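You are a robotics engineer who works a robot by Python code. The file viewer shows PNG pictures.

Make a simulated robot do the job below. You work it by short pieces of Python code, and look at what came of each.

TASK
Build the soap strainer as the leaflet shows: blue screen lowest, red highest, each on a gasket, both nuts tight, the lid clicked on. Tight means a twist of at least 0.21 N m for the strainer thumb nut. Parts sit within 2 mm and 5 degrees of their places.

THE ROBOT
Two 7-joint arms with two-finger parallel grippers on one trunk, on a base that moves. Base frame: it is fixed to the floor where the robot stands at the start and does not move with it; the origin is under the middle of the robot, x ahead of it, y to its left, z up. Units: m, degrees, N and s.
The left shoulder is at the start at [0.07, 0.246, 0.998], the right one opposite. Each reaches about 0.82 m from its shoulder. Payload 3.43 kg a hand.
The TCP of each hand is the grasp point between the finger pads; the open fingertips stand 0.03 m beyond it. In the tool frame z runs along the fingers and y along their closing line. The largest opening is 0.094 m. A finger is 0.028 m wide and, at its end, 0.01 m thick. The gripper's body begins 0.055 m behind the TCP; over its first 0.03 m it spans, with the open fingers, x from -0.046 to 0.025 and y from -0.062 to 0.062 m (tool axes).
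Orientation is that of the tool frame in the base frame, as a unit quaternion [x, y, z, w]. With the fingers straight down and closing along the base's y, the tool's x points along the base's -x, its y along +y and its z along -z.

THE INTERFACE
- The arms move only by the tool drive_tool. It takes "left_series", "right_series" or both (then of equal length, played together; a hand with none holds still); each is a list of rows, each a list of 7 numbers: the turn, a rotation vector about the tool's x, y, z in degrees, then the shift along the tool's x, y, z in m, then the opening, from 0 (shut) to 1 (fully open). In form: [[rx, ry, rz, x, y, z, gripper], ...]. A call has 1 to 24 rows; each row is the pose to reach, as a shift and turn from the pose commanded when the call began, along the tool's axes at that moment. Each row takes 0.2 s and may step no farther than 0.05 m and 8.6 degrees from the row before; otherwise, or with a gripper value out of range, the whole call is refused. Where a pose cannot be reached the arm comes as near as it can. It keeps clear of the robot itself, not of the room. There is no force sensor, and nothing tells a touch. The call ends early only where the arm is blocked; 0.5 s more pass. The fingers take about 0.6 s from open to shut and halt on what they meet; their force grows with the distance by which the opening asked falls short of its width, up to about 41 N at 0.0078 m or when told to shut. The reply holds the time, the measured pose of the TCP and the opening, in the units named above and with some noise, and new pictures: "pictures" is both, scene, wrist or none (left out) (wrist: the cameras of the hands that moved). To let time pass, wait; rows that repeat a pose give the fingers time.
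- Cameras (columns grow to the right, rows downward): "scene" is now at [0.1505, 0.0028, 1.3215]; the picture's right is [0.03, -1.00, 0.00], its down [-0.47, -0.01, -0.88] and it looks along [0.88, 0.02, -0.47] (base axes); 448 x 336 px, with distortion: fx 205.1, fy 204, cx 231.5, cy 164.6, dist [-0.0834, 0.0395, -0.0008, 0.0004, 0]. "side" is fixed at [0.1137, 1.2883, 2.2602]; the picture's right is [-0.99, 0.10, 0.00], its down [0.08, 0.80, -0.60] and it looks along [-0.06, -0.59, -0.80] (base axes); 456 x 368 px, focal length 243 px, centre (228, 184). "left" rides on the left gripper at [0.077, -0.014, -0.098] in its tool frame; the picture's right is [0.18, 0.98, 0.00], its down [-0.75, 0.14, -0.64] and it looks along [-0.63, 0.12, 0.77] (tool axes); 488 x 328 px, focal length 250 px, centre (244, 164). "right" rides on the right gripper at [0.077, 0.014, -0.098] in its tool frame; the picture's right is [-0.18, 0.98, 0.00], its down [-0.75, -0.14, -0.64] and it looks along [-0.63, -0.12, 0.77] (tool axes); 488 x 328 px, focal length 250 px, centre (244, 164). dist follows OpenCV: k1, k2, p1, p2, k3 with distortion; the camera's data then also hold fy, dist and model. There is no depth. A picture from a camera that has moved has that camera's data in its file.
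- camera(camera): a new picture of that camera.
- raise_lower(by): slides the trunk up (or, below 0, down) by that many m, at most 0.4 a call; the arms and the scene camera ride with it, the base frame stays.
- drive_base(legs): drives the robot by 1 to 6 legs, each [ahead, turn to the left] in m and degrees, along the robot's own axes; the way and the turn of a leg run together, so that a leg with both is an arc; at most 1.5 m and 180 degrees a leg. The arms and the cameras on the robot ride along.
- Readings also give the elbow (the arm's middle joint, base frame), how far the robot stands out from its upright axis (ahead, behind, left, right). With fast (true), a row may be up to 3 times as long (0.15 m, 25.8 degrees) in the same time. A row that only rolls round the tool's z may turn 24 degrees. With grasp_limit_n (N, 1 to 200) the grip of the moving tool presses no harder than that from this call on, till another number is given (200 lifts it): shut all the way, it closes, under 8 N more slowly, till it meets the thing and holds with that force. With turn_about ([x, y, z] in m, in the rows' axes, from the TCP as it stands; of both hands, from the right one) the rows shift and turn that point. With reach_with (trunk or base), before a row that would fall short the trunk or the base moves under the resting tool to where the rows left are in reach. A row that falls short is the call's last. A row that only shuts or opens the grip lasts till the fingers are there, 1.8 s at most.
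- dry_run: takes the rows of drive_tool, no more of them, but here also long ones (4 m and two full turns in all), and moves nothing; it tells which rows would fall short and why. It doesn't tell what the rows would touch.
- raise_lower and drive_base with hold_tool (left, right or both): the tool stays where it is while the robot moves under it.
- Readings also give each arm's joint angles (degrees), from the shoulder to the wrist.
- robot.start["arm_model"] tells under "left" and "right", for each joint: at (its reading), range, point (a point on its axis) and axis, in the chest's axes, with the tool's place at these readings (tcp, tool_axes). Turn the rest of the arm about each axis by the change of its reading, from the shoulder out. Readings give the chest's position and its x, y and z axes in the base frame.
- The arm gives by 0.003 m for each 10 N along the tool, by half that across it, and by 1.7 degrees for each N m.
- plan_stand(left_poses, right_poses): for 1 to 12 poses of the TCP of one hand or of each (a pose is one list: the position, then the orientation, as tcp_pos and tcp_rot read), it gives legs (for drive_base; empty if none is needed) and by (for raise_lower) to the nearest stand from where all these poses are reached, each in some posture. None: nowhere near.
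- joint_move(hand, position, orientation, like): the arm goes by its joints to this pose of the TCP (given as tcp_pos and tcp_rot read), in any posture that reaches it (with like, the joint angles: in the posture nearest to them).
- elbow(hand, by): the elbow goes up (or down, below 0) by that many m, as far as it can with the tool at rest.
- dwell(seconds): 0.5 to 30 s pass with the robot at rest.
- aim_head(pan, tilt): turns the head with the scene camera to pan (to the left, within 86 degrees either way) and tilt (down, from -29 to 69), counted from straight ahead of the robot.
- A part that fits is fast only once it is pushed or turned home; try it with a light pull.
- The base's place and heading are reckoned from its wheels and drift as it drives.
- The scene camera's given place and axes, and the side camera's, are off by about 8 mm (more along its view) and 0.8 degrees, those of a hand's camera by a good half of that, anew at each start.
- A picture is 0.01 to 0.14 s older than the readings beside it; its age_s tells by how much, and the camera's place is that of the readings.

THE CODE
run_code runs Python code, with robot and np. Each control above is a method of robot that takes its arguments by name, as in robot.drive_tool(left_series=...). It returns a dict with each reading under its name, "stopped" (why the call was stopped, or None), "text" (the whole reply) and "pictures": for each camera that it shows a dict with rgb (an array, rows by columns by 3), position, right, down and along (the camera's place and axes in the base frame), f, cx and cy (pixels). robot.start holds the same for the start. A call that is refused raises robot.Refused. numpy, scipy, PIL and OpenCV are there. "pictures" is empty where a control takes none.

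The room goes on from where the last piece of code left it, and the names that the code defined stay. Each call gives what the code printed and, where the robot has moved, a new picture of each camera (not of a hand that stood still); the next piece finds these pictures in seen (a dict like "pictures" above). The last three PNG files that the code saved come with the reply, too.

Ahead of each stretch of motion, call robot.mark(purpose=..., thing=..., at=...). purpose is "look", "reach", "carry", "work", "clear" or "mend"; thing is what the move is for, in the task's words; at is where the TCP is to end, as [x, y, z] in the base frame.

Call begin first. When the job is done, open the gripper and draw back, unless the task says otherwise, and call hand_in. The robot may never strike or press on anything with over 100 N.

Request:
begin()

```text
The code runs in /workdir/runs/start0.
t: 0.0
left_tcp_pos: [0.5396, 0.2321, 1.1769]
left_tcp_rot: [-0.001, 1.0, -0.001, 0.0]
left_opening: 0.0938
left_joint angles: [152.5, 4.4, 12.9, 46.6, 41.0, -136.3, 57.8]
left_elbow: [0.2301, 0.2631, 1.2386]
right_tcp_pos: [0.431, -0.1621, 1.0872]
right_tcp_rot: [0.001, 1.0, 0.0, 0.0]
right_opening: 0.094
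right_joint angles: [151.2, 36.6, 60.1, 95.8, 95.1, 121.4, -172.1]
right_elbow: [0.2013, -0.3995, 1.2077]
trunk travel left (down, up): [-0.578, 0.262]
robot x, y, heading: [-0.002, -0.0012, -0.3]
stands out: [0.599, 0.272, 0.32, 0.477]
chest position: [-0.0004, 0.0001, 0.9978]
chest axes: [[1.0, 0.0, -0.0001], [0.0, 1.0, 0.0], [0.0001, 0.0, 1.0]]
head pan, tilt: [1.6, 28.3]
at 0 s; pictures: scene, right, left, side
```

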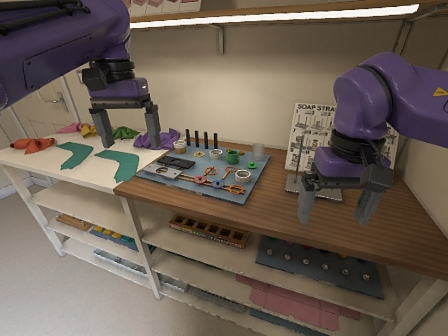

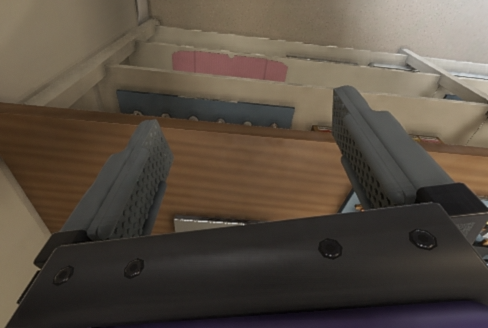

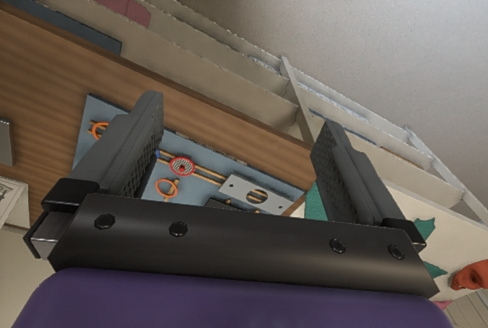

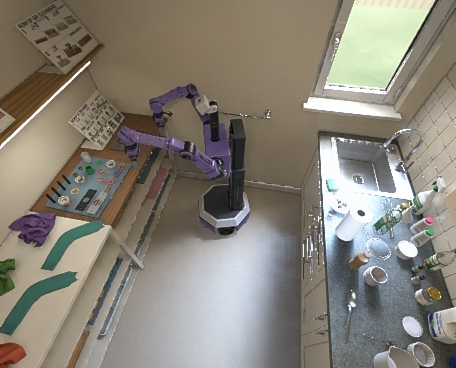

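```python
from PIL import Image
import cv2, json
print(robot.start.keys())
for k,v in robot.start.items():
    if k not in ('pictures','text'): print(k, v)
P=robot.start['pictures']
for k,p in P.items():
    print(k,{a:b for a,b in p.items() if a!='rgb'})
def save(img,name,box=None,s=4):
    if isinstance(img,dict): img=img['rgb']
    im=Image.fromarray(np.asarray(img).astype(np.uint8))
    if box: im=im.crop(box)
    im=im.resize((int(im.width*s),int(im.height*s)),Image.LANCZOS)
    im.save(name)
save(P['scene'],'a.png',(120,90,400,230),5)
save(P['side'],'b.png',(20,80,160,230),7)
save(P['left'],'c.png',None,3)
```

```text
dict_keys(['stopped', 'text', 't', 'left_tcp_pos', 'left_tcp_rot', 'left_opening', 'left_joint angles', 'left_elbow', 'right_tcp_pos', 'right_tcp_rot', 'right_opening', 'right_joint angles', 'right_elbow', 'trunk travel left (down, up)', 'robot x, y, heading', 'stands out', 'chest position', 'chest axes', 'head pan, tilt', 'pictures', 'arm_model'])
stopped None
t 0.0
left_tcp_pos [0.5396, 0.2321, 1.1769]
left_tcp_rot [-0.001, 1.0, -0.001, 0.0]
left_opening 0.0938
left_joint angles [152.5, 4.4, 12.9, 46.6, 41.0, -136.3, 57.8]
left_elbow [0.2301, 0.2631, 1.2386]
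right_tcp_pos [0.431, -0.1621, 1.0872]
right_tcp_rot [0.001, 1.0, 0.0, 0.0]
right_opening 0.094
right_joint angles [151.2, 36.6, 60.1, 95.8, 95.1, 121.4, -172.1]
right_elbow [0.2013, -0.3995, 1.2077]
trunk travel left (down, up) [-0.578, 0.262]
robot x, y, heading [-0.002, -0.0012, -0.3]
stands out [0.599, 0.272, 0.32, 0.477]
chest position [-0.0004, 0.0001, 0.9978]
chest axes [[1.0, 0.0, -0.0001], [0.0, 1.0, 0.0], [0.0001, 0.0, 1.0]]
head pan, tilt [1.6, 28.3]
arm_model {'left': {'at': [152.5, 4.4, 12.92, 46.61, 41.03, -136.25, 57.81], 'range': [[-66.0, 170.0], [-23.0, 147.0], [-147.0, 147.0], [2.0, 144.0], [-164.0, 164.0], [-164.0, 164.0], [-172.0, 172.0]], 'point': [[0.0699, 0.1771, 0.0001], [0.0699, 0.2463, 0.0001], [0.1098, 0.253, 0.0769], [0.229, 0.2619, 0.2433], [0.3229, 0.2564, 0.3024], [0.539, 0.2315, 0.3688], [0.539, 0.2315, 0.3138]], 'axis': [[0.0, -1.0, 0.0], [-0.8871, 0.0, 0.4616], [-0.4603, -0.0767, -0.8845], [0.1639, 0.9718, -0.1695], [-0.9502, 0.1094, -0.2917], [-0.733, -0.4613, 0.5], [-0.0003, -0.0001, 1.0]], 'slides': [False, False, False, False, False, False, False], 'tcp': [0.539, 0.2315, 0.1788], 'tool_axes': [[-1.0, 0.0, -0.0002], [0.0, 1.0, 0.0001], [0.0003, 0.0001, -1.0]]}, 'right': {'at': [151.23, 36.59, 60.12, 95.85, 95.13, 121.38, -172.13], 'range': [[-66.0, 170.0], [-23.0, 147.0], [-147.0, 147.0], [2.0, 144.0], [-164.0, 164.0], [-164.0, 164.0], [-172.0, 172.0]], 'point': [[0.0699, -0.177, 0.0001], [0.0699, -0.2463, 0.0001], [0.1034, -0.298, 0.0612], [0.2021, -0.3982, 0.2102], [0.2843, -0.3331, 0.2466], [0.4304, -0.1618, 0.2786], [0.4304, -0.1617, 0.2236]], 'axis': [[0.0, -1.0, 0.0], [0.8766, 0.0, -0.4812], [0.3864, -0.5961, 0.7038], [-0.6171, 0.4, 0.6776], [0.6426, 0.7532, 0.1405], [-0.1181, 0.858, -0.4999], [0.0, 0.0003, -1.0]], 'slides': [False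, False, False, False, False, False, False], 'tcp': [0.4304, -0.1617, 0.0886], 'tool_axes': [[-1.0, 0.0005, 0.0], [0.0005, 1.0, 0.0003], [0.0, 0.0003, -1.0]]}}
scene {'position': array([0.1505, 0.0028, 1.3215]), 'right': array([ 0.0276, -0.9996,  0.    ]), 'down': array([-0.4737, -0.0131, -0.8806]), 'along': array([ 0.8803,  0.0243, -0.4739]), 'f': 205.1, 'cx': 231.5, 'cy': 164.6, 'fy': 204.0, 'dist': array([-0.0834,  0.0395, -0.0008,  0.0004,  0.    ]), 'model': 'radial', 'age_s': 0.033}
right {'position': array([ 0.3545, -0.1474,  1.1833]), 'right': array([1.854e-01, 9.827e-01, 4.000e-04]), 'down': array([ 0.7533, -0.1424,  0.642 ]), 'along': array([ 0.6309, -0.1188, -0.7666]), 'f': 250.4, 'cx': 244.0, 'cy': 164.0, 'age_s': 0.047}
left {'position': array([0.4635, 0.2166, 1.2749]), 'right': array([-1.834e-01,  9.830e-01,  8.000e-04]), 'down': array([0.7532, 0.14  , 0.6427]), 'along': array([ 0.6317,  0.1184, -0.7661]), 'f': 250.4, 'cx': 244.0, 'cy': 164.0, 'age_s': 0.031}
side {'position': array([0.1137, 1.2883, 2.2602]), 'right': array([-0.9945,  0.1045,  0.    ]), 'down': array([ 0.0839,  0.7988, -0.5958]), 'along': array([-0.0622, -0.5925, -0.8032]), 'f': 243.4, 'cx': 228.0, 'cy': 184.0, 'age_s': 0.03}
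at 0 s; pictures: a.png, b.png, c.png
```

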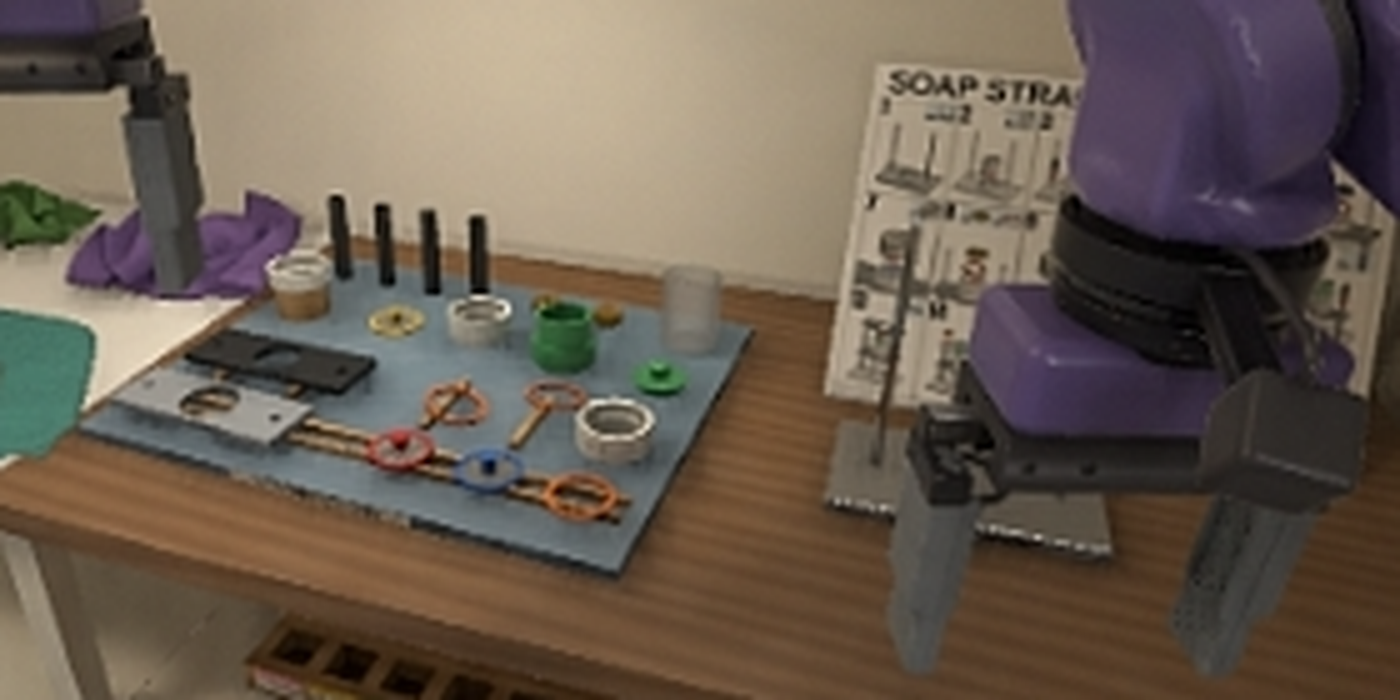

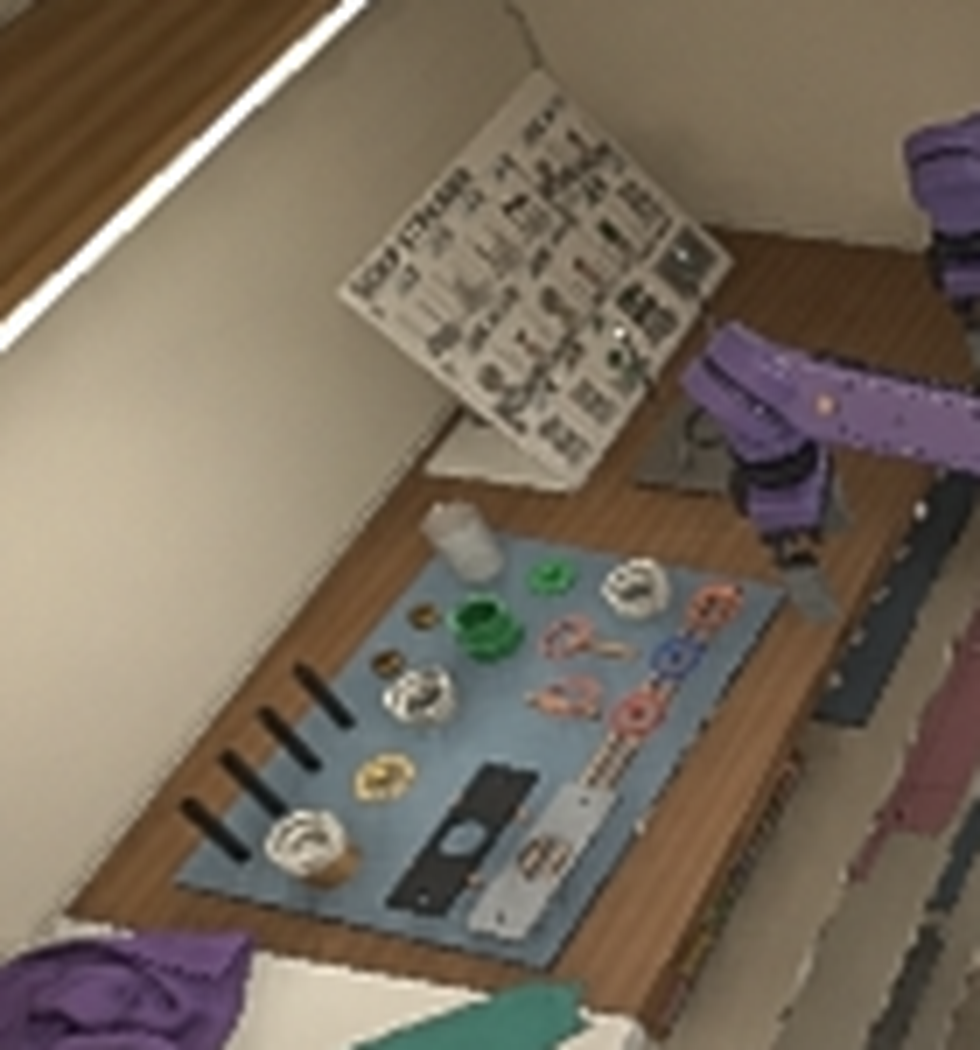

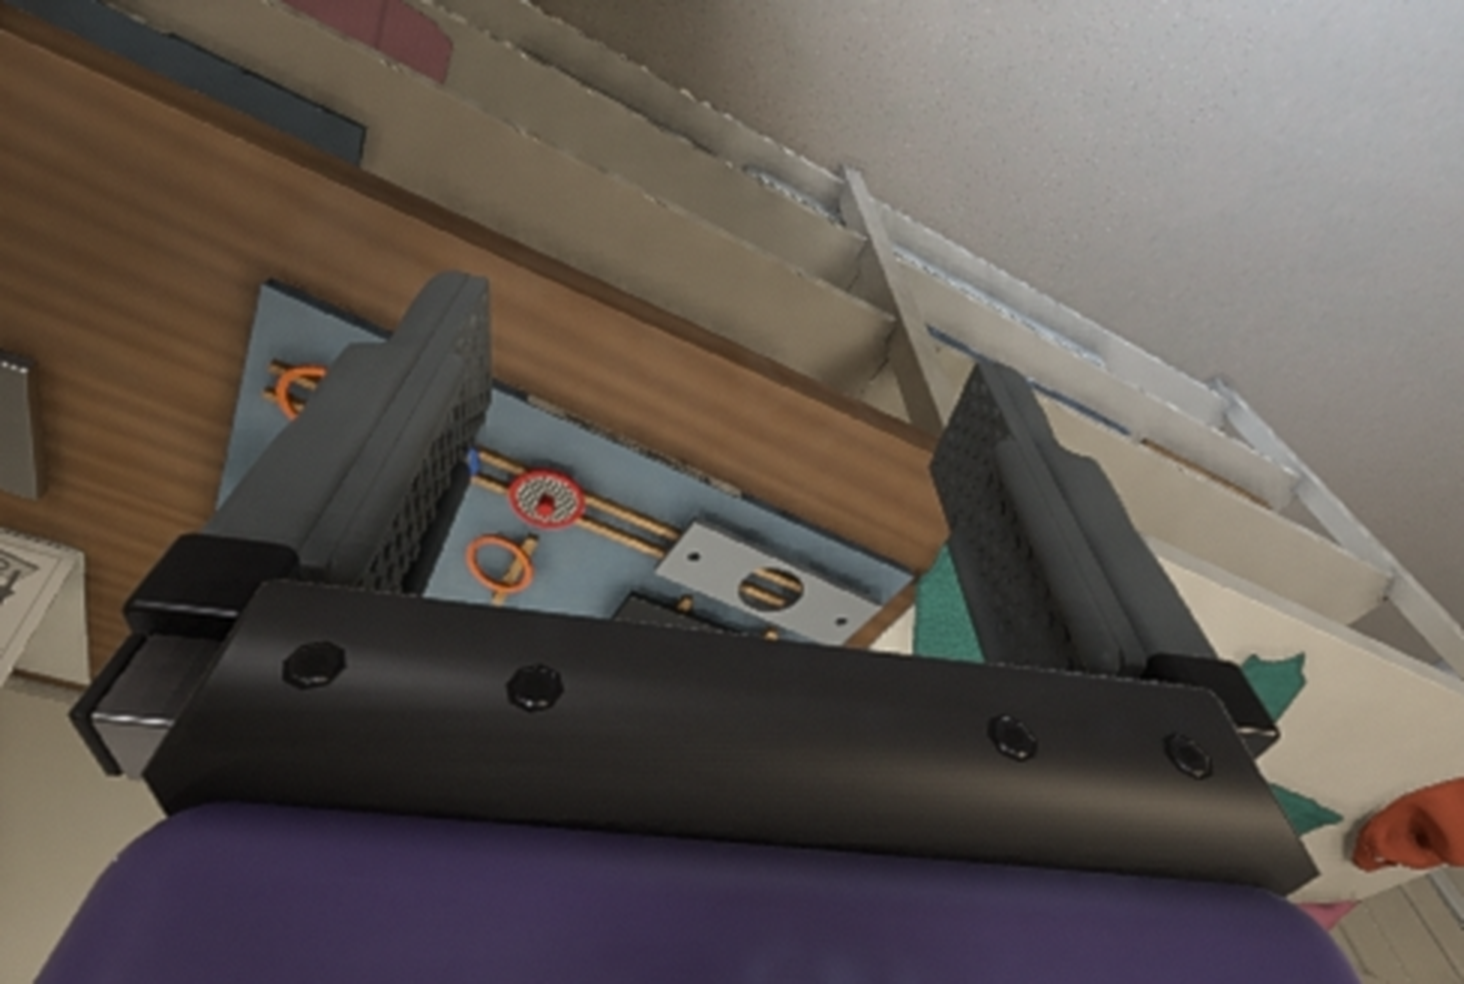

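```python
from scipy.spatial.transform import Rotation as R
from scipy.optimize import least_squares
def camM(c): 
    return np.array([c['right'],c['down'],c['along']],float)
def ray(c,u,v):
    fx=c['f']; fy=c.get('fy',fx)
    if 'dist' in c and c['dist'] is not None:
        K=np.array([[fx,0,c['cx']],[0,fy,c['cy']],[0,0,1]])
        xy=cv2.undistortPointsIter(np.array([[[u,v]]],float),K,np.array(c['dist'],float),None,None,(3,100,1e-9))[0,0]
    else: xy=[(u-c['cx'])/fx,(v-c['cy'])/fy]
    d=camM(c).T@np.array([xy[0],xy[1],1.]); return np.array(c['position'],float),d/np.linalg.norm(d)
def proj(c,P):
    P=np.atleast_2d(np.array(P,float)); q=(P-np.array(c['position']))@camM(c).T
    x=q[:,0]/q[:,2]; y=q[:,1]/q[:,2]
    if 'dist' in c and c['dist'] is not None:
        k1,k2,p1,p2,k3=c['dist']; r2=x*x+y*y; s=1+k1*r2+k2*r2**2+k3*r2**3
        x,y=x*s+2*p1*x*y+p2*(r2+2*x*x), y*s+p1*(r2+2*y*y)+2*p2*x*y
    return np.c_[x*c['f']+c['cx'],y*c.get('fy',c['f'])+c['cy']]
def onz(c,u,v,z):
    o,d=ray(c,u,v); return o+d*(z-o[2])/d[2]
def tri(obs):
    A=np.zeros((3,3));b=np.zeros(3)
    rs=[ray(*o) for o in obs]
    for o,d in rs:
        M=np.eye(3)-np.outer(d,d);A+=M;b+=M@o
    p=np.linalg.solve(A,b)
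    return p,[round(float(np.linalg.norm(np.cross(p-o,d))),4) for o,d in rs]
np.set_printoptions(precision=4,suppress=True,linewidth=160)
S0=P['scene'];D0=P['side'];L0=P['left'];R0=P['right']
sc=lambda x,y:(S0,120+x/5,90+y/5)
sd=lambda x,y:(D0,20+x/7,80+y/7)
lf=lambda x,y:(L0,x/3,y/3)
print('mat FR',tri([sc(620,570),sd(785,590),lf(265,283)]))
print('mat FL',tri([sc(80,428),sd(548,965),lf(915,575)]))
print('mat BR',tri([sc(755,328),sd(460,525)]))
print('red',tri([sc(400,450),sd(637,713),lf(547,498)]))
print('plate hole',tri([sc(210,400),sd(540,858),lf(771,588)]))
print('leaf TL',tri([sc(878,65),sd(338,290)]))
print('leaf BL',tri([sc(825,395),sd(575,488)]))
print('base BL',tri([sc(838,423),sd(637,484)]))
save(P['scene'],'a.png',None,3)
save(P['side'],'b.png',None,3)
```

```text
mat FR (array([ 0.7145, -0.0227,  0.8505]), [0.0089, 0.006, 0.0091])
mat FL (array([0.8714, 0.4379, 0.863 ]), [0.0106, 0.0031, 0.0081])
mat BR (array([ 1.1017, -0.1671,  0.8538]), [0.0126, 0.0126])
red (array([0.8377, 0.1511, 0.8692]), [0.0089, 0.0036, 0.0076])
plate hole (array([0.8948, 0.3266, 0.8775]), [0.0114, 0.0034, 0.0096])
leaf TL (array([ 1.1239, -0.2597,  1.1173]), [0.0148, 0.0148])
leaf BL (array([ 0.9881, -0.2202,  0.8425]), [0.0089, 0.0089])
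base BL (array([ 0.9145, -0.2134,  0.8526]), [0.0124, 0.0124])
at 0 s; pictures: a.png, b.png
```

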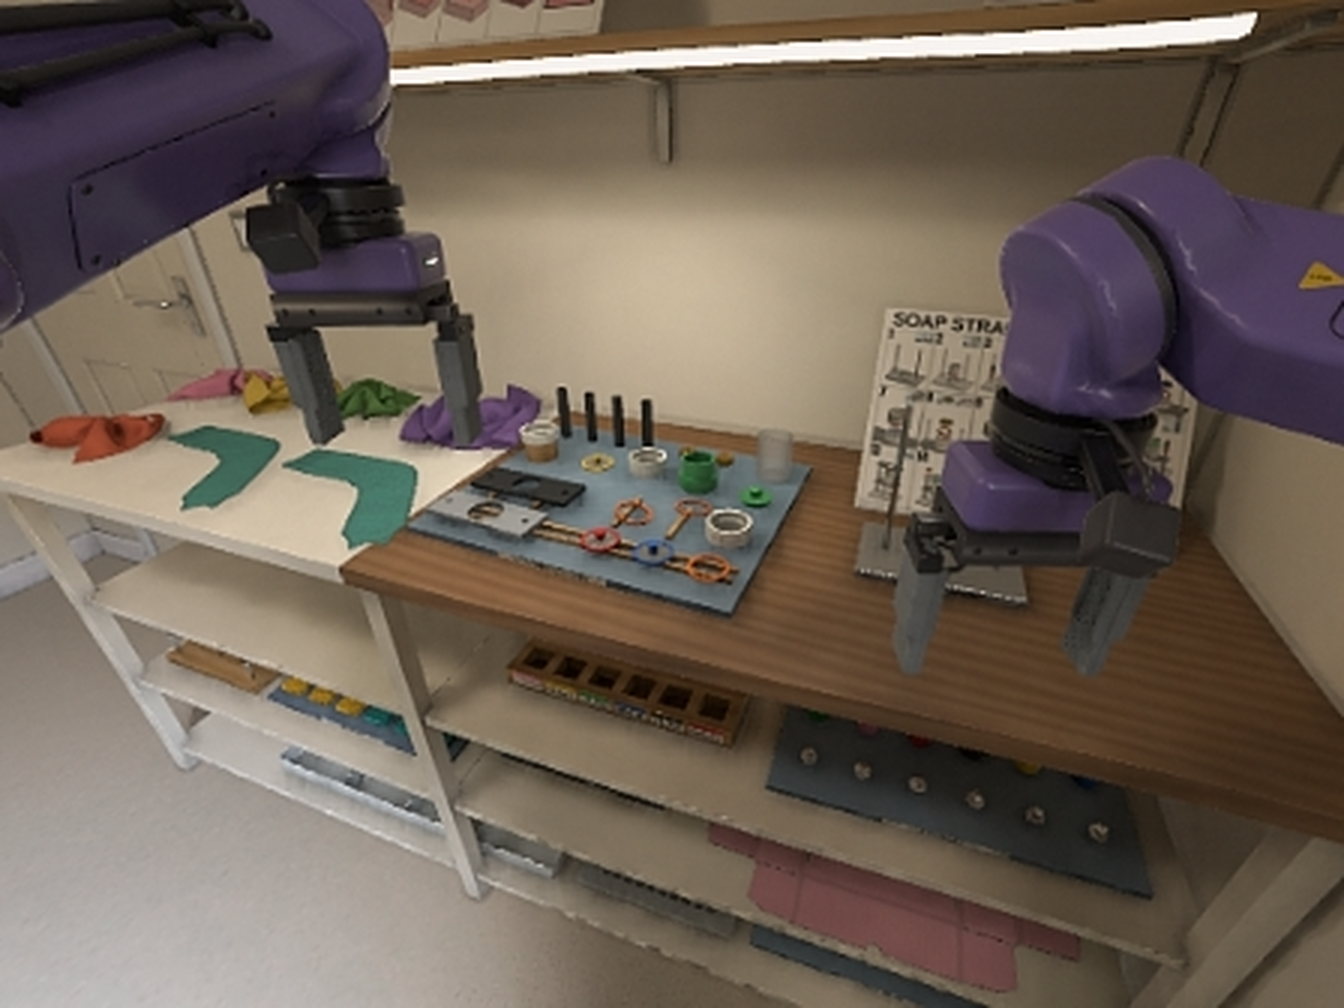

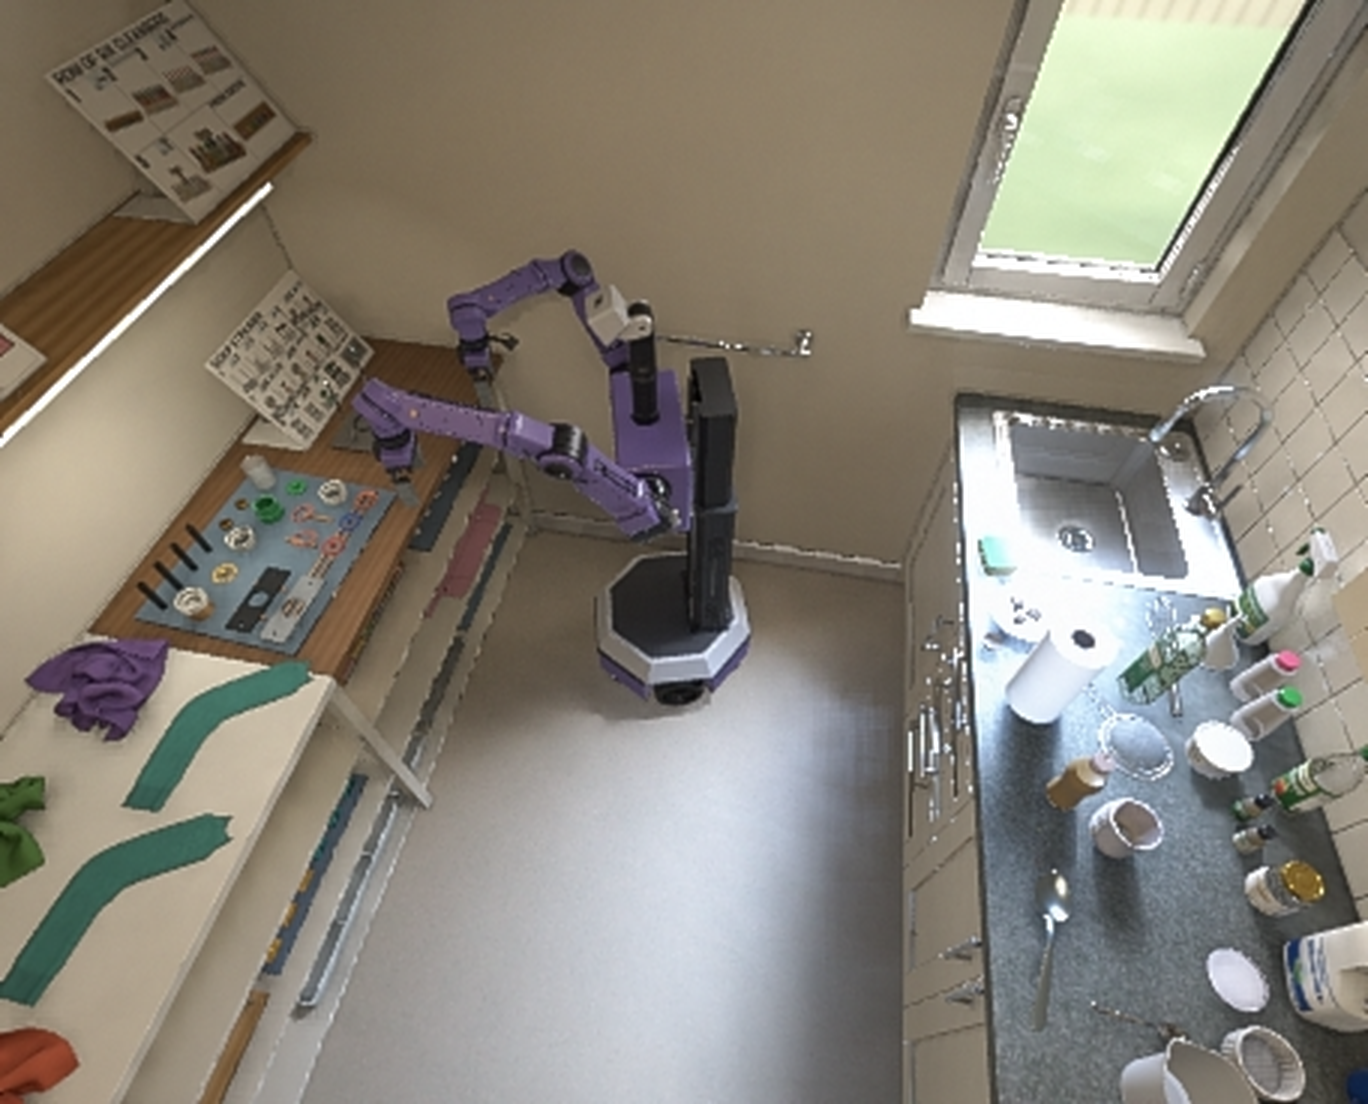

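```python
import time
s3=lambda x,y:(S0,x/3,y/3)
d3=lambda x,y:(D0,x/3,y/3)
print('bench FL corner',tri([s3(340,568),d3(335,680)]))
print('leg foot',tri([s3(478,897),d3(428,803)]))
for n,(c,u,v) in dict(e1=s3(340,568),e2=s3(760,680),e3=s3(1344,818),e4=d3(335,680),e5=d3(500,355),e6=d3(355,340),e7=d3(88,632), l1=lf(0,22),l2=lf(930,440),r1=(R0,0,103),r2=(R0,488,148)).items():
    print(n,onz(c,u,v,0.85))
th=np.radians(-19.3)
U=np.array([np.cos(th),np.sin(th),0]);V=np.array([-np.sin(th),np.cos(th),0])
def uv(p): return np.array([p@U,p@V,p[2]])
pts=dict(gask1=(582,497,.872),blue=(490,470,.872),red=(400,450,.872),gray=(210,400,.875),black=(280,360,.875),g2=(457,403,.872),g3=(555,395,.872),ring1=(615,440,.86),ring2=(480,330,.86),yel=(397,322,.865),cup=(302,310,.86),green=(563,355,.86),lid=(660,380,.86),beaker=(692,342,.86),nut1=(608,318,.86),nut2=(545,308,.86),sp1=(345,276,.858),sp2=(388,283,.858),sp3=(432,291,.858),sp4=(480,297,.858),rodL=(877,463,.86),baseFL=(825,500,.86),baseFR=(1112,548,.86),baseBL=(838,423,.86))
for n,(x,y,z) in pts.items():
    print(n,uv(onz(*sc(x,y),z)))
for n,(c,u,v) in dict(e1=s3(340,568),e2=s3(760,680),e3=s3(1344,818),e4=d3(335,680),e5=d3(500,355),e6=d3(355,340),e7=d3(88,632), l1=lf(0,22),l2=lf(930,440),r1=(R0,0,103),r2=(R0,488,148)).items():
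    print(n,uv(onz(c,u,v,0.85)))
print('foot',uv(onz(*s3(478,897),0)),uv(onz(*d3(428,803),0)))
print('wall',uv(onz(*d3(900,585),0)),uv(onz(*d3(540,535),0)))
print('base',[onz(*d3(*p),0.2) for p in [(597,600),(597,650),(650,682),(715,675),(748,640),(745,590)]])
```

```text
bench FL corner (array([0.7892, 0.4994, 0.8477]), [0.0098, 0.0098])
leg foot (array([ 0.833 ,  0.4814, -0.0309]), [0.0026, 0.0026])
e1 [0.8006 0.4987 0.85  ]
e2 [ 0.6179 -0.0523  0.85  ]
e3 [ 0.4699 -0.5267  0.85  ]
e4 [0.7784 0.5077 0.85  ]
e5 [ 0.4776 -0.5431  0.85  ]
e6 [ 0.9227 -0.6618  0.85  ]
e7 [1.3457 0.3298 0.85  ]
l1 [ 0.5868 -0.1204  0.85  ]
l2 [0.742  0.4094 0.85  ]
r1 [ 0.4508 -0.5234  0.85  ]
r2 [0.6697 0.2027 0.85  ]
gask1 [0.7425 0.262  0.872 ]
blue [0.7513 0.342  0.872 ]
red [0.7518 0.4224 0.872 ]
gray [0.7594 0.6169 0.875 ]
black [0.847  0.6029 0.875 ]
g2 [0.8379 0.4126 0.872 ]
g3 [0.882  0.3374 0.872 ]
ring1 [0.8473 0.2697 0.86  ]
ring2 [1.0018 0.4662 0.86  ]
yel [0.9792 0.5504 0.865 ]
cup [0.9788 0.6671 0.86  ]
green [0.9793 0.3664 0.86  ]
lid [0.9636 0.2632 0.86  ]
beaker [1.0526 0.255  0.86  ]
nut1 [1.0765 0.3522 0.86  ]
nut2 [1.0764 0.4236 0.86  ]
sp1 [1.0814 0.676  0.858 ]
sp2 [1.0808 0.6186 0.858 ]
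sp3 [1.0782 0.5608 0.858 ]
sp4 [1.0822 0.5033 0.858 ]
rodL [0.8892 0.0569 0.86  ]
baseFL [0.821  0.0898 0.86  ]
baseFR [ 0.8326 -0.1186  0.86  ]
baseBL [0.943  0.0956 0.86  ]
e1 [0.5907 0.7353 0.85  ]
e2 [0.6005 0.1548 0.85  ]
e3 [ 0.6176 -0.3418  0.85  ]
e4 [0.5669 0.7364 0.85  ]
e5 [ 0.6302 -0.3547  0.85  ]
e6 [ 1.0895 -0.3197  0.85  ]
e7 [1.161  0.7561 0.85  ]
l1 [0.5936 0.0803 0.85  ]
l2 [0.565  0.6317 0.85  ]
r1 [ 0.5984 -0.345   0.85  ]
r2 [0.5651 0.4126 0.85  ]
foot [0.6187 0.7149 0.    ] [0.6115 0.7368 0.    ]
wall [-0.7517 -0.4142  0.    ] [ 0.636  -0.3288  0.    ]
base [array([ 0.2649, -0.0628,  0.2   ]), array([0.2713, 0.1272, 0.2   ]), array([0.1115, 0.257 , 0.2   ]), array([-0.0922,  0.2543,  0.2   ]), array([-0.2142,  0.1415,  0.2   ]), array([-0.2343, -0.0507,  0.2   ])]
at 0 s; pictures: none, as the robot has not moved
```

```python
th=np.radians(-17.3)
U=np.array([np.cos(th),np.sin(th),0]);V=np.array([-np.sin(th),np.cos(th),0]);Z=np.array([0,0,1.])
PT={n:uv(onz(*sc(x,y),z+0.004)) for n,(x,y,z) in pts.items()}
for n in PT: print(n,PT[n])
def height_above(c,u,v,p):
    o,d=ray(c,u,v); t=((p-o)[:2]@d[:2])/(d[:2]@d[:2]); return o+t*d
print('rod top',height_above(*sc(915,228),onz(*sc(877,463),.864)))
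print('sp top',height_above(*sc(478,217),onz(*sc(480,295),.862)))
print('beaker top',height_above(*sc(692,274),onz(*sc(692,342),.862)))
print('cup top',height_above(*sc(300,268),onz(*sc(302,310),.862)))
print('green top',height_above(*sc(563,310),onz(*sc(563,355),.862)))
AM=robot.start['arm_model']
def fk(side,q):
    m=AM[side]; Rm=np.eye(3); t=np.zeros(3); pts_=[];axs=[]
    for i in range(7):
        p=np.array(m['point'][i]);a=np.array(m['axis'][i]);a=a/np.linalg.norm(a)
        pts_.append(Rm@p+t);axs.append(Rm@a)
        Ri=R.from_rotvec(a*np.radians(q[i]-m['at'][i])).as_matrix()
        t=Rm@(p-Ri@p)+t; Rm=Rm@Ri
    return Rm@np.array(m['tcp'])+t, Rm@np.array(m['tool_axes']).T, np.array(pts_),np.array(axs)
def ik(side,p,Rt,q0,it=80):
    rg=np.array(AM[side]['range']);q=np.array(q0,float)
    for _ in range(it):
        pp,RR,ps,ax=fk(side,q)
        e=np.r_[p-pp,0.2*R.from_matrix(Rt@RR.T).as_rotvec()]
        if np.linalg.norm(e)<2e-4: break
        J=np.r_[np.cross(ax,pp-ps).T,0.2*ax.T]
        for k in range(3):
            dq=np.degrees(J.T@np.linalg.solve(J@J.T+1e-4*np.eye(6),e))
            hit=((q>=rg[:,1]-1e-6)&(dq>0))|((q<=rg[:,0]+1e-6)&(dq<0))
            if not hit.any():break
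            J[:,hit]=0
        dq*=min(1,15/(np.abs(dq).max()+1e-9))
        q=np.clip(q+dq,rg[:,0],rg[:,1])
    return q,np.linalg.norm(e)
m=AM['left'];pp=np.array(m['point'])
print(np.linalg.norm(pp[3]-pp[1]),np.linalg.norm(pp[5]-pp[3]),np.linalg.norm(pp[5]-m['tcp']))
for e in (2,20,40,60,90,144):
    q=list(m['at']);q[3]=e;_,_,ps,_=fk('left',q);print(e,np.linalg.norm(ps[5]-ps[1]))
# towel rail & wall
for px in [(660,340),(808,345),(808,335)]:
    o,d=ray(*d3(*px)); 
    for vv in (-0.38,-0.45): 
        t=(vv-o@V)/(d@V); print(px,uv(o+t*d))
print(uv(onz(*d3(900,585),0)),uv(onz(*d3(740,560),0)),uv(onz(*d3(560,538),0)))
save(P['side'],'b.png',(120,70,300,240),6)
```

```text
gask1 [0.7457 0.2342 0.876 ]
blue [0.7573 0.3132 0.876 ]
red [0.7605 0.3928 0.876 ]
gray [0.7748 0.5852 0.879 ]
black [0.861  0.5683 0.879 ]
g2 [0.8455 0.3801 0.876 ]
g3 [0.8865 0.3041 0.876 ]
ring1 [0.85   0.2383 0.864 ]
ring2 [1.0099 0.4277 0.864 ]
yel [0.9903 0.5118 0.869 ]
cup [0.994  0.6275 0.864 ]
green [0.9842 0.3295 0.864 ]
lid [0.965  0.2279 0.864 ]
beaker [1.0529 0.2167 0.864 ]
nut1 [1.0799 0.3121 0.864 ]
nut2 [1.0823 0.3828 0.864 ]
sp1 [1.0961 0.6327 0.862 ]
sp2 [1.0935 0.5759 0.862 ]
sp3 [1.0889 0.5187 0.862 ]
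sp4 [1.0908 0.4616 0.862 ]
rodL [0.8842 0.026  0.864 ]
baseFL [0.8177 0.061  0.864 ]
baseFR [ 0.822  -0.1459  0.864 ]
baseBL [0.9388 0.0625 0.864 ]
rod top [ 0.8526 -0.2361  1.0669]
sp top [1.1843 0.1159 0.953 ]
beaker top [ 1.0742 -0.1023  0.9358]
cup top [1.1409 0.3015 0.9105]
green top [1.0415 0.0221 0.9106]
0.2910367846166529 0.3358190137559219 0.19000000000000003
2 0.624972027724065
20 0.6248941547962216
40 0.6068681052948348
60 0.5705108520426129
90 0.484220087537469
144 0.2528602699136486
(660, 340) [ 0.1224 -0.38    0.9755]
(660, 340) [ 0.1393 -0.45    0.9208]
(808, 345) [-0.2845 -0.38    1.02  ]
(808, 345) [-0.2849 -0.45    0.9672]
(808, 335) [-0.2802 -0.38    1.0515]
(808, 335) [-0.2804 -0.45    1.    ]
[-0.7657 -0.3877  0.    ] [-0.1632 -0.3847  0.    ] [ 0.5429 -0.3519  0.    ]
at 0 s; pictures: b.png
```

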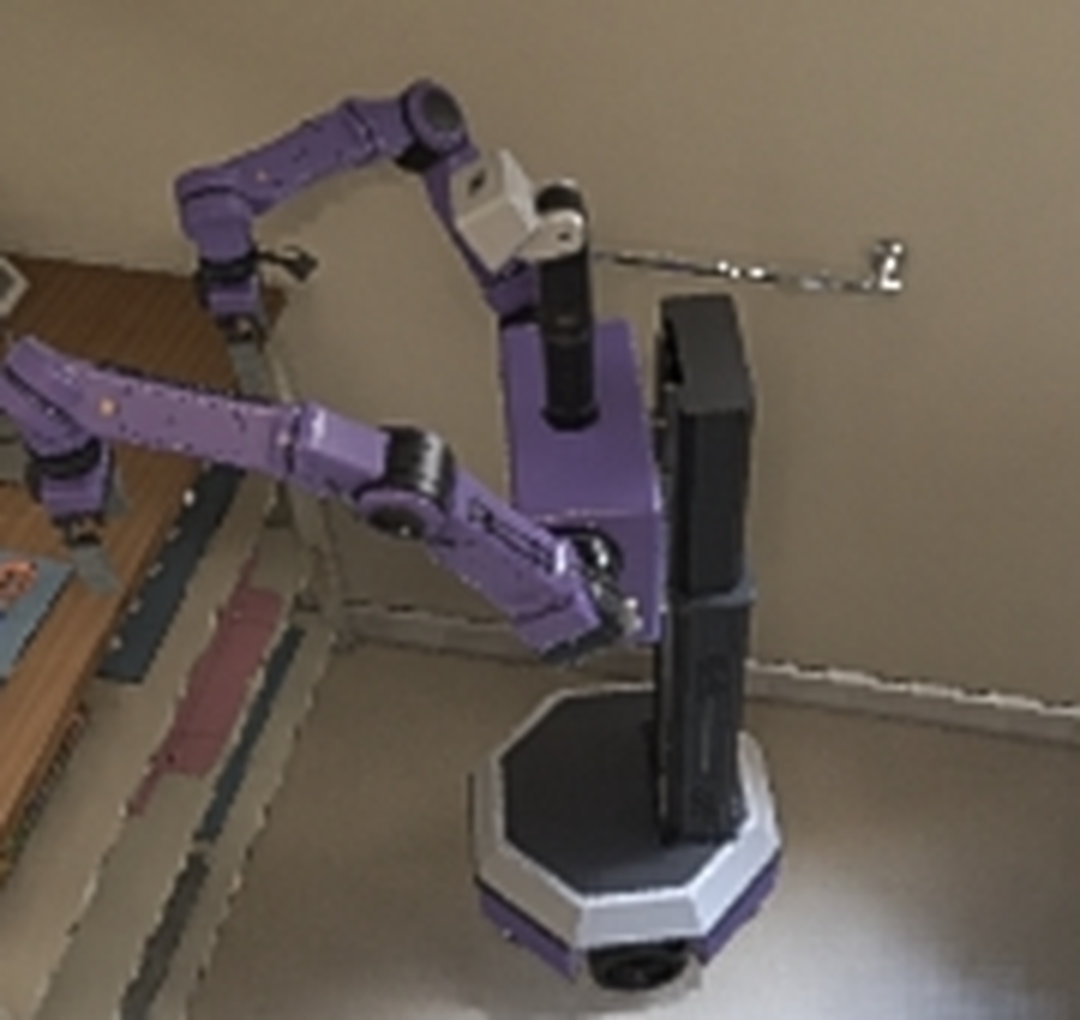

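```python
def line_uz(a,b):
    A=[];B=[]
    for c,u,v in (a,b):
        o,d=ray(c,u,v);o=uv(o)[[0,2]];d=uv(d)[[0,2]];n=np.array([-d[1],d[0]]);A.append(n);B.append(n@o)
    return np.linalg.solve(A,B)
print('lamp',line_uz(s3(800,52),d3(130,320)))
print('shelf edge',line_uz(s3(800,33),d3(290,160)))
print('low shelf1',line_uz(s3(700,808),d3(430,700)))
def Rdown(yaw,tilt=0):
    # yaw: heading that the tool's -x (away from the camera) points to; tilt: fingers lean that way
    return (R.from_euler('z',yaw,degrees=True)*R.from_euler('y',-tilt,degrees=True)*R.from_quat([0,1,0,0])).as_matrix()
def test(cu,cv,hd,h):
    Rb=R.from_euler('z',hd,degrees=True).as_matrix();c=np.array([cu,cv,h])
    T=dict(center=([.885,-.043,.9],0,0),centerhi=([.885,-.043,1.12],0,0),rodR=([.885,-.112,1.1],-45,0),gray=([.775,.585,.88],90,0),gray2=([.775,.585,.88],-90,0),cup=([.994,.63,.9],30,0),cuphi=([.994,.63,1.0],30,0),nut=([1.08,.38,.88],0,0),sp1=([1.095,.633,.93],20,60),beaker=([1.053,.217,.92],0,0),g1=([.746,.234,.88],0,0),red=([.76,.39,.88],0,0),spR=([.885,-.112,.93],-20,60),spRh=([.885,-.112,1.16],-20,60))
    for n,(p,yw,tl) in T.items():
        pc=Rb.T@(np.array(p)-c);Rt=Rb.T@Rdown(yw,tl)
        q,e=ik('left',pc,Rt,AM['left']['at'],200)
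        print(n,q.round(0),round(e,4),round(np.linalg.norm(pc-0.19*Rt[:,2]-[.07,.246,0]),3))
test(.31,.205,-52,1.10)
```

```text
lamp [0.9406 1.4412]
shelf edge [0.9375 1.4581]
low shelf1 [0.1974 1.2366]
center [138.   4.  -5.  90.  15. -55.  60.] 0.0001 0.483
centerhi [155.   4.  -4.  77.  26. -93.  75.] 0.0001 0.526
rodR [142.   6.   8.  62.  20. -98.  41.] 0.0001 0.567
gray [ 111.  147.   87.  100.  -30. -164.  169.] 0.0862 0.365
gray2 [ 111.  147.   87.  100.  -30. -164.  -11.] 0.0862 0.365
cup [170.  55. -87.  67.  28. -69.   8.] 0.0 0.555
cuphi [170.  46. -90.  64.  35. -83.  12.] 0.0001 0.562
nut [153.  50. -42.  72.   3. -64.  17.] 0.0001 0.54
sp1 [ 154.  145.   81.   90. -135.  -66.   26.] 0.0 0.486
beaker [151.  39. -24.  81.  -4. -65.  40.] 0.0001 0.513
g1 [ 130.  124.   50.  144.  -50. -136.  130.] 0.0295 0.212
red [ 118.  147.   73.  144.  -31. -164.  124.] 0.0474 0.233
spR [141. -23.  -1. 110.  57.  33. -28.] 0.0 0.408
spRh [169. -11.   5. 104. -54. -36. 100.] 0.0 0.43
at 0 s; pictures: none, as the robot has not moved
```

```python
def ikm(side,p,Rt,q0,it=60):
    # IK with null-space push away from limits
    rg=np.array(AM[side]['range']);q=np.array(q0,float);mid=rg.mean(1)
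    for k_ in range(it):
        pp,RR,ps,ax=fk(side,q)
        e=np.r_[p-pp,0.2*R.from_matrix(Rt@RR.T).as_rotvec()]
        J=np.r_[np.cross(ax,pp-ps).T,0.2*ax.T]
        g=np.exp(-(q-rg[:,0])/12)-np.exp(-(rg[:,1]-q)/12)
        Jp=J.T@np.linalg.inv(J@J.T+2e-4*np.eye(6))
        n=np.linalg.svd(J)[2][-1]
        dq=np.degrees(Jp@e)+(n*(n@g)*8 if k_<it-8 else 0)
        dq*=min(1,15/(np.abs(dq).max()+1e-9))
        q=np.clip(q+dq,rg[:,0],rg[:,1])
    return q,np.linalg.norm(e),np.min(np.minimum(q-rg[:,0],rg[:,1]-q)[:6])
T=dict(center=([.885,-.043,.98],0,0),rodR=([.885,-.112,1.1],-45,0),gray=([.775,.585,.88],90,0),black=([.861,.568,.88],90,0),cup=([.994,.63,.9],30,0),nut=([1.08,.38,.88],0,0),sp1=([1.095,.633,.93],20,60),g1=([.746,.234,.88],0,0),blue=([.757,.313,.88],0,0),red=([.76,.39,.88],0,0),spR=([.885,-.112,.93],-40,60),spRh=([.885,-.112,1.16],-40,60),spL=([.885,.026,.93],-40,60))
def test(cu,cv,hd,h):
    Rb=R.from_euler('z',hd,degrees=True).as_matrix();c=np.array([cu,cv,h])
    print('---',cu,cv,hd,h,'shoulder',c+Rb@[.07,.246,0])
    for n,(p,yw,tl) in T.items():
        pc=Rb.T@(np.array(p)-c);Rt=Rb.T@Rdown(yw,tl)
        best=None
        for q0 in ([150,20,-20,80,15,-60,40],[120,30,-80,110,60,-80,0],[100,60,-60,120,0,-60,0],[150,20,20,100,0,60,-40]):
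            q,e,mg=ikm('left',pc,Rt,q0)
            s=mg if e<1e-3 else -1000*e
            if best is None or s>best[0]:best=(s,q)
        print(n,best[1].round(0),round(best[0],1),round(np.linalg.norm(pc-0.19*Rt[:,2]-[.07,.246,0]),3))
test(.31,.14,-35,1.15)
test(.28,.19,-50,1.22)
```

```text
--- 0.31 0.14 -35 1.15 shoulder [0.5084 0.3014 1.15  ]
center [ 126.   22.   38.   82.  110.   77. -132.] 44.2 0.511
rodR [132.   2.  29.  57.   6. -95.  42.] 25.4 0.576
gray [123.  29. -74. 113.  87. -59.  11.] 31.3 0.397
black [123.  29. -67. 100.  76. -59.  30.] 44.3 0.449
cup [113.  49. -60.  51.  67. -79.   2.] 49.0 0.589
nut [113.  30. -34.  54.  43. -69.   1.] 52.5 0.582
sp1 [142.  54. -48.  77. -39.  25.  20.] 28.2 0.527
g1 [154.   9. -17. 143.  -1. -12.  23.] 1.4 0.26
blue [158.  17. -34. 142.  -2. -12.   5.] 1.7 0.261
red [162.  22. -51. 139.   8. -15. -19.] 5.2 0.278
spR [124.  14.  28. 108.   7.  52. -56.] 36.0 0.416
spRh [154.  21.  33. 109.  59.  39. -95.] 16.2 0.41
spL [139.  12.   3. 128. -20.  57. -27.] 15.6 0.327
--- 0.28 0.19 -50 1.22 shoulder [0.5134 0.2945 1.22  ]
center [ 124.   35.   27.   84.  110.   67. -127.] 46.0 0.504
rodR [132.  11.  11.  66.   6. -80.  34.] 33.7 0.555
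gray [123.  50. -74. 108.  93. -53.   4.] 36.5 0.419
black [117.  48. -67.  95.  85. -55.  23.] 49.1 0.467
cup [109.  69. -55.  45.  63. -72.   1.] 42.6 0.6
nut [ 98.  42. -43.  49.  65. -68.  -6.] 47.3 0.592
sp1 [134.  68. -57.  69. -38.  34.  27.] 36.2 0.548
g1 [141.  24. -27. 138.  -6.   3.  19.] 6.2 0.283
blue [150.  34. -45. 137. -14.   2.   9.] 6.9 0.287
red [137.  30. -56. 133.  98. -24. -95.] 10.5 0.304
spR [117.  21.  16. 103.  -2.  57. -46.] 40.6 0.434
spRh [154.  25.  15. 114.  39.  39. -74.] 15.6 0.39
spL [127.  45.   3. 123. -25.  64. -50.] 21.3 0.353
at 0 s; pictures: none, as the robot has not moved
```

```python
t0=time.time()
rs=[robot.camera(camera='left') for i in range(8)]
print(time.time()-t0)
print(rs[0].keys()); print(rs[0]['text'])
for r in rs:
    p=r['pictures']['left']; print(r.get('t'),r.get('left_tcp_pos'),r.get('left_tcp_rot'),p['position'],p['right'],p['along'])
print(uv(onz(*s3(1205,525),.855)),uv(onz(*s3(1340,712),.855)))
a=np.array([r['pictures']['left']['rgb'] for r in rs],float); print(a.std(0).mean())
save(a.mean(0),'a.png',None,3)
```

```text
4.773406505584717
dict_keys(['stopped', 'text', 'taken', 'pictures'])
taken
None None None [0.4635 0.2166 1.2749] [-0.1834  0.983   0.0008] [ 0.6317  0.1184 -0.7661]
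None None None [0.4635 0.2166 1.2749] [-0.1834  0.983   0.0008] [ 0.6317  0.1184 -0.7661]
None None None [0.4635 0.2166 1.2749] [-0.1834  0.983   0.0008] [ 0.6317  0.1184 -0.7661]
None None None [0.4635 0.2166 1.2749] [-0.1834  0.983   0.0008] [ 0.6317  0.1184 -0.7661]
None None None [0.4635 0.2166 1.2749] [-0.1834  0.983   0.0008] [ 0.6317  0.1184 -0.7661]
None None None [0.4635 0.2166 1.2749] [-0.1834  0.983   0.0008] [ 0.6317  0.1184 -0.7661]
None None None [0.4635 0.2166 1.2749] [-0.1834  0.983   0.0008] [ 0.6317  0.1184 -0.7661]
None None None [0.4635 0.2166 1.2749] [-0.1834  0.983   0.0008] [ 0.6317  0.1184 -0.7661]
[ 1.1173 -0.4363  0.855 ] [ 0.7359 -0.4215  0.855 ]
4.734402290866065
at 0 s; pictures: a.png
```

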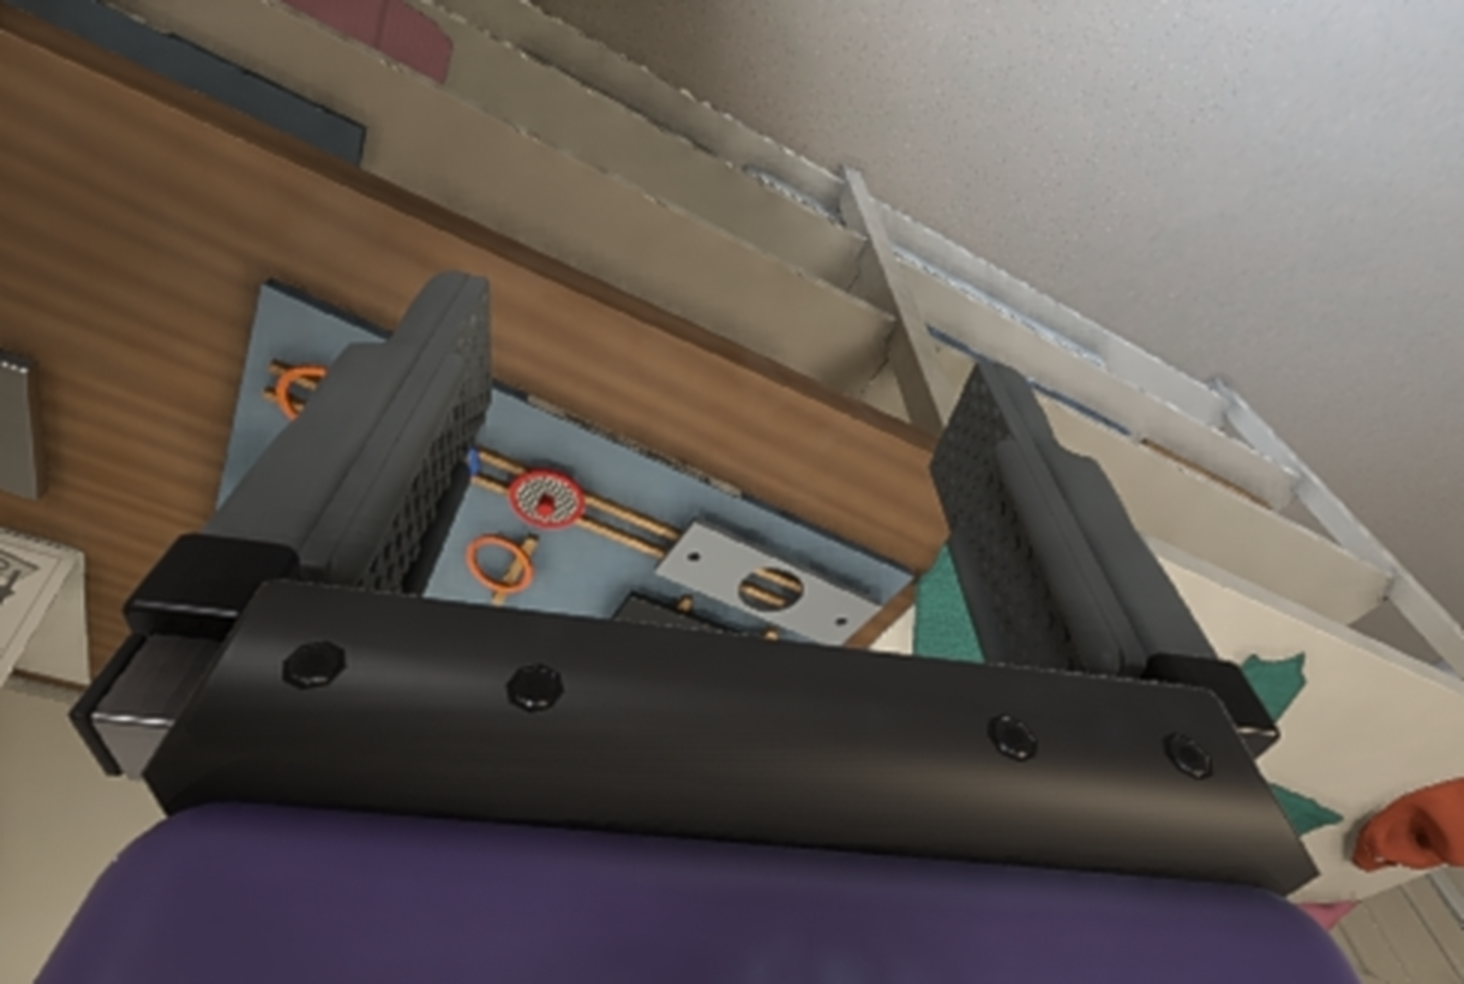

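```python
from scipy.spatial.transform import Slerp
LOG=[];ST=dict(robot.start);CMD={};GRIP={'left':1.0,'right':1.0}
def meas(side,r=None):
    r=r or ST
    return np.array(r[side+'_tcp_pos'],float),R.from_quat(r[side+'_tcp_rot']).as_matrix()
def resync(side): CMD[side]=meas(side)
resync('left');resync('right')
def upd(r):
    global ST
    ST=r;LOG.append({k:v for k,v in r.items() if k!='pictures'})
    if r.get('stopped'): print('STOPPED:',r['stopped'])
    return r
def ang(Ra,Rb): return np.degrees(np.linalg.norm(R.from_matrix(Ra.T@Rb).as_rotvec()))
def plan(side,wps,v=0.042,w=8.0,blend=0.04,ease=True):
    """wps: list of (p,R or None,grip or None[,v]); returns list of (p,R,g) one per row"""
    p0,R0_=CMD[side];K=[(p0,R0_,GRIP[side],v)]
    for x in wps:
        K.append((np.array(x[0],float) if x[0] is not None else K[-1][0],x[1] if len(x)>1 and x[1] is not None else K[-1][1],x[2] if len(x)>2 and x[2] is not None else K[-1][2],x[3] if len(x)>3 else v))
    n=len(K)-1;N=200
    s=np.linspace(0,n,n*N+1);Pk=np.array([k[0] for k in K])
    Pd=np.stack([np.interp(s,np.arange(n+1),Pk[:,j]) for j in range(3)],1)
    bl=blend if isinstance(blend,(list,tuple)) else [blend]*n
    for i in range(1,n):
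        la=np.linalg.norm(Pk[i]-Pk[i-1]);lb=np.linalg.norm(Pk[i+1]-Pk[i])
        r=min(bl[i-1],la*0.5,lb*0.5)
        if r<1e-4: continue
        fa=r/la;fb=r/lb;A=Pk[i]+(Pk[i-1]-Pk[i])*fa;B=Pk[i]+(Pk[i+1]-Pk[i])*fb
        m=(s>=i-fa)&(s<=i+fb);t=np.where(s[m]<i,0.5*(s[m]-(i-fa))/fa,0.5+0.5*(s[m]-i)/fb)[:,None]
        Pd[m]=(1-t)**2*A+2*t*(1-t)*Pk[i]+t**2*B
    sl=Slerp(np.arange(n+1),R.from_matrix([k[1] for k in K]));Rd=sl(s)
    vv=np.array([k[3] for k in K])[np.minimum(np.floor(s[:-1]+1e-9).astype(int)+1,n)]
    c=np.maximum(np.linalg.norm(np.diff(Pd,axis=0),axis=1)/vv,np.degrees((Rd[:-1].inv()*Rd[1:]).magnitude())/w)+1e-7
    C=np.r_[0,np.cumsum(c)];tot=C[-1]
    if ease and tot>2.0:
        nr=int(np.ceil(tot+1.0));wt=np.ones(nr);wt[0]=0.55;wt[-1]=0.45
    else:
        nr=max(1,int(np.ceil(tot-1e-3)));wt=np.ones(nr)
    cs=np.cumsum(wt)/wt.sum()*tot;ss=np.clip(np.interp(cs,C,s),0,n);ss[-1]=n
    return [(np.array([np.interp(x,s,Pd[:,j]) for j in range(3)]),sl(x).as_matrix(),float(np.interp(x,np.arange(n+1),[k[2] for k in K]))) for x in ss]
def torows(side,poses):
    p0,R0_=CMD[side]
    return [[float(x) for x in np.r_[np.degrees(R.from_matrix(R0_.T@Rr).as_rotvec()),R0_.T@(p-p0),np.clip(g,0,1)]] for p,Rr,g in poses]
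def show(side):
    p,Rm=meas(side);pc,Rc=CMD[side]
    print(side,'t',ST['t'],'uvz',uv(p),'err mm',(uv(p-pc)*1000).round(1),'rot err',np.degrees(R.from_matrix(Rm@Rc.T).as_rotvec()).round(2),'open',ST[side+'_opening'],'q',ST[side+'_joint angles'],'chest z',ST['chest position'][2])
def run(side,poses,**kw):
    nch=int(np.ceil(len(poses)/24));per=int(np.ceil(len(poses)/nch))
    for i in range(0,len(poses),per):
        ch=poses[i:i+per]
        r=upd(robot.drive_tool(**{side+'_series':torows(side,ch)},**kw))
        CMD[side]=(ch[-1][0],ch[-1][1]);GRIP[side]=ch[-1][2]
        if r.get('stopped'):
            print(r['text']);show(side);resync(side);return r
    show(side);return r
def go(side,wps,v=0.042,w=8.0,blend=0.04,**kw): return run(side,plan(side,wps,v,w,blend),**kw)
def dry(side,poses):
    idx=np.unique(np.linspace(0,len(poses)-1,min(24,len(poses))).round().astype(int))
    r=robot.dry_run(**{side+'_series':torows(side,[poses[i] for i in idx])});print(len(poses),'rows;',r['text'])
def W(u,v,z): return u*U+v*V+z*Z
def RB(yaw,tilt=0): return Rdown(yaw+np.degrees(th),tilt)
robot.mark(purpose='reach',thing='soap strainer parts on the bench',at=[0.72,-0.16,1.15])
go('left',[([0.44,0.21,1.15],Rdown(0))])
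tg=W(.296,.158,0);d=np.hypot(tg[0]+.002,tg[1]+.0012);a=np.degrees(np.arctan2(tg[1]+.0012,tg[0]+.002));print(d,a)
r=upd(robot.drive_base(legs=[[0,round(a+0.3,1)],[round(d,3),0],[0,round(-52.3-a,1)]]));print(r['text'])
```

```text
left t 1.6 uvz [0.359  0.3306 1.1478] err mm [ 1.4 -0.7 -2.2] rot err [0.34 0.   0.11] open 0.0938 q [169.7, 23.4, 32.8, 84.3, 16.6, -122.4, 69.8] chest z 0.9983
0.3377197179491524 10.92902431014776
t: 7.4
left_tcp_pos: [0.7789, -0.1339, 1.1477]
left_tcp_rot: [0.418, 0.908, 0.001, 0.0]
left_opening: 0.0938
left_joint angles: [169.6, 23.5, 32.8, 84.3, 16.5, -122.4, 69.2]
left_elbow: [0.6888, 0.1808, 1.2594]
right_tcp_pos: [0.4921, -0.3704, 1.0854]
right_tcp_rot: [0.416, 0.909, 0.0, 0.0]
right_opening: 0.094
right_joint angles: [151.1, 36.6, 60.1, 95.9, 95.1, 121.2, -172.0]
right_elbow: [0.1626, -0.3521, 1.2105]
trunk travel left (down, up): [-0.578, 0.262]
robot x, y, heading: [0.3295, 0.0642, -49.3]
stands out: [0.496, 0.272, 0.424, 0.476]
chest position: [0.3317, 0.0609, 0.9981]
chest axes: [[0.6548, -0.7558, -0.0003], [0.7558, 0.6548, -0.0004], [0.0005, 0.0001, 1.0]]
head pan, tilt: [1.6, 28.3]
at 7 s; pictures: scene, right, left, side
```

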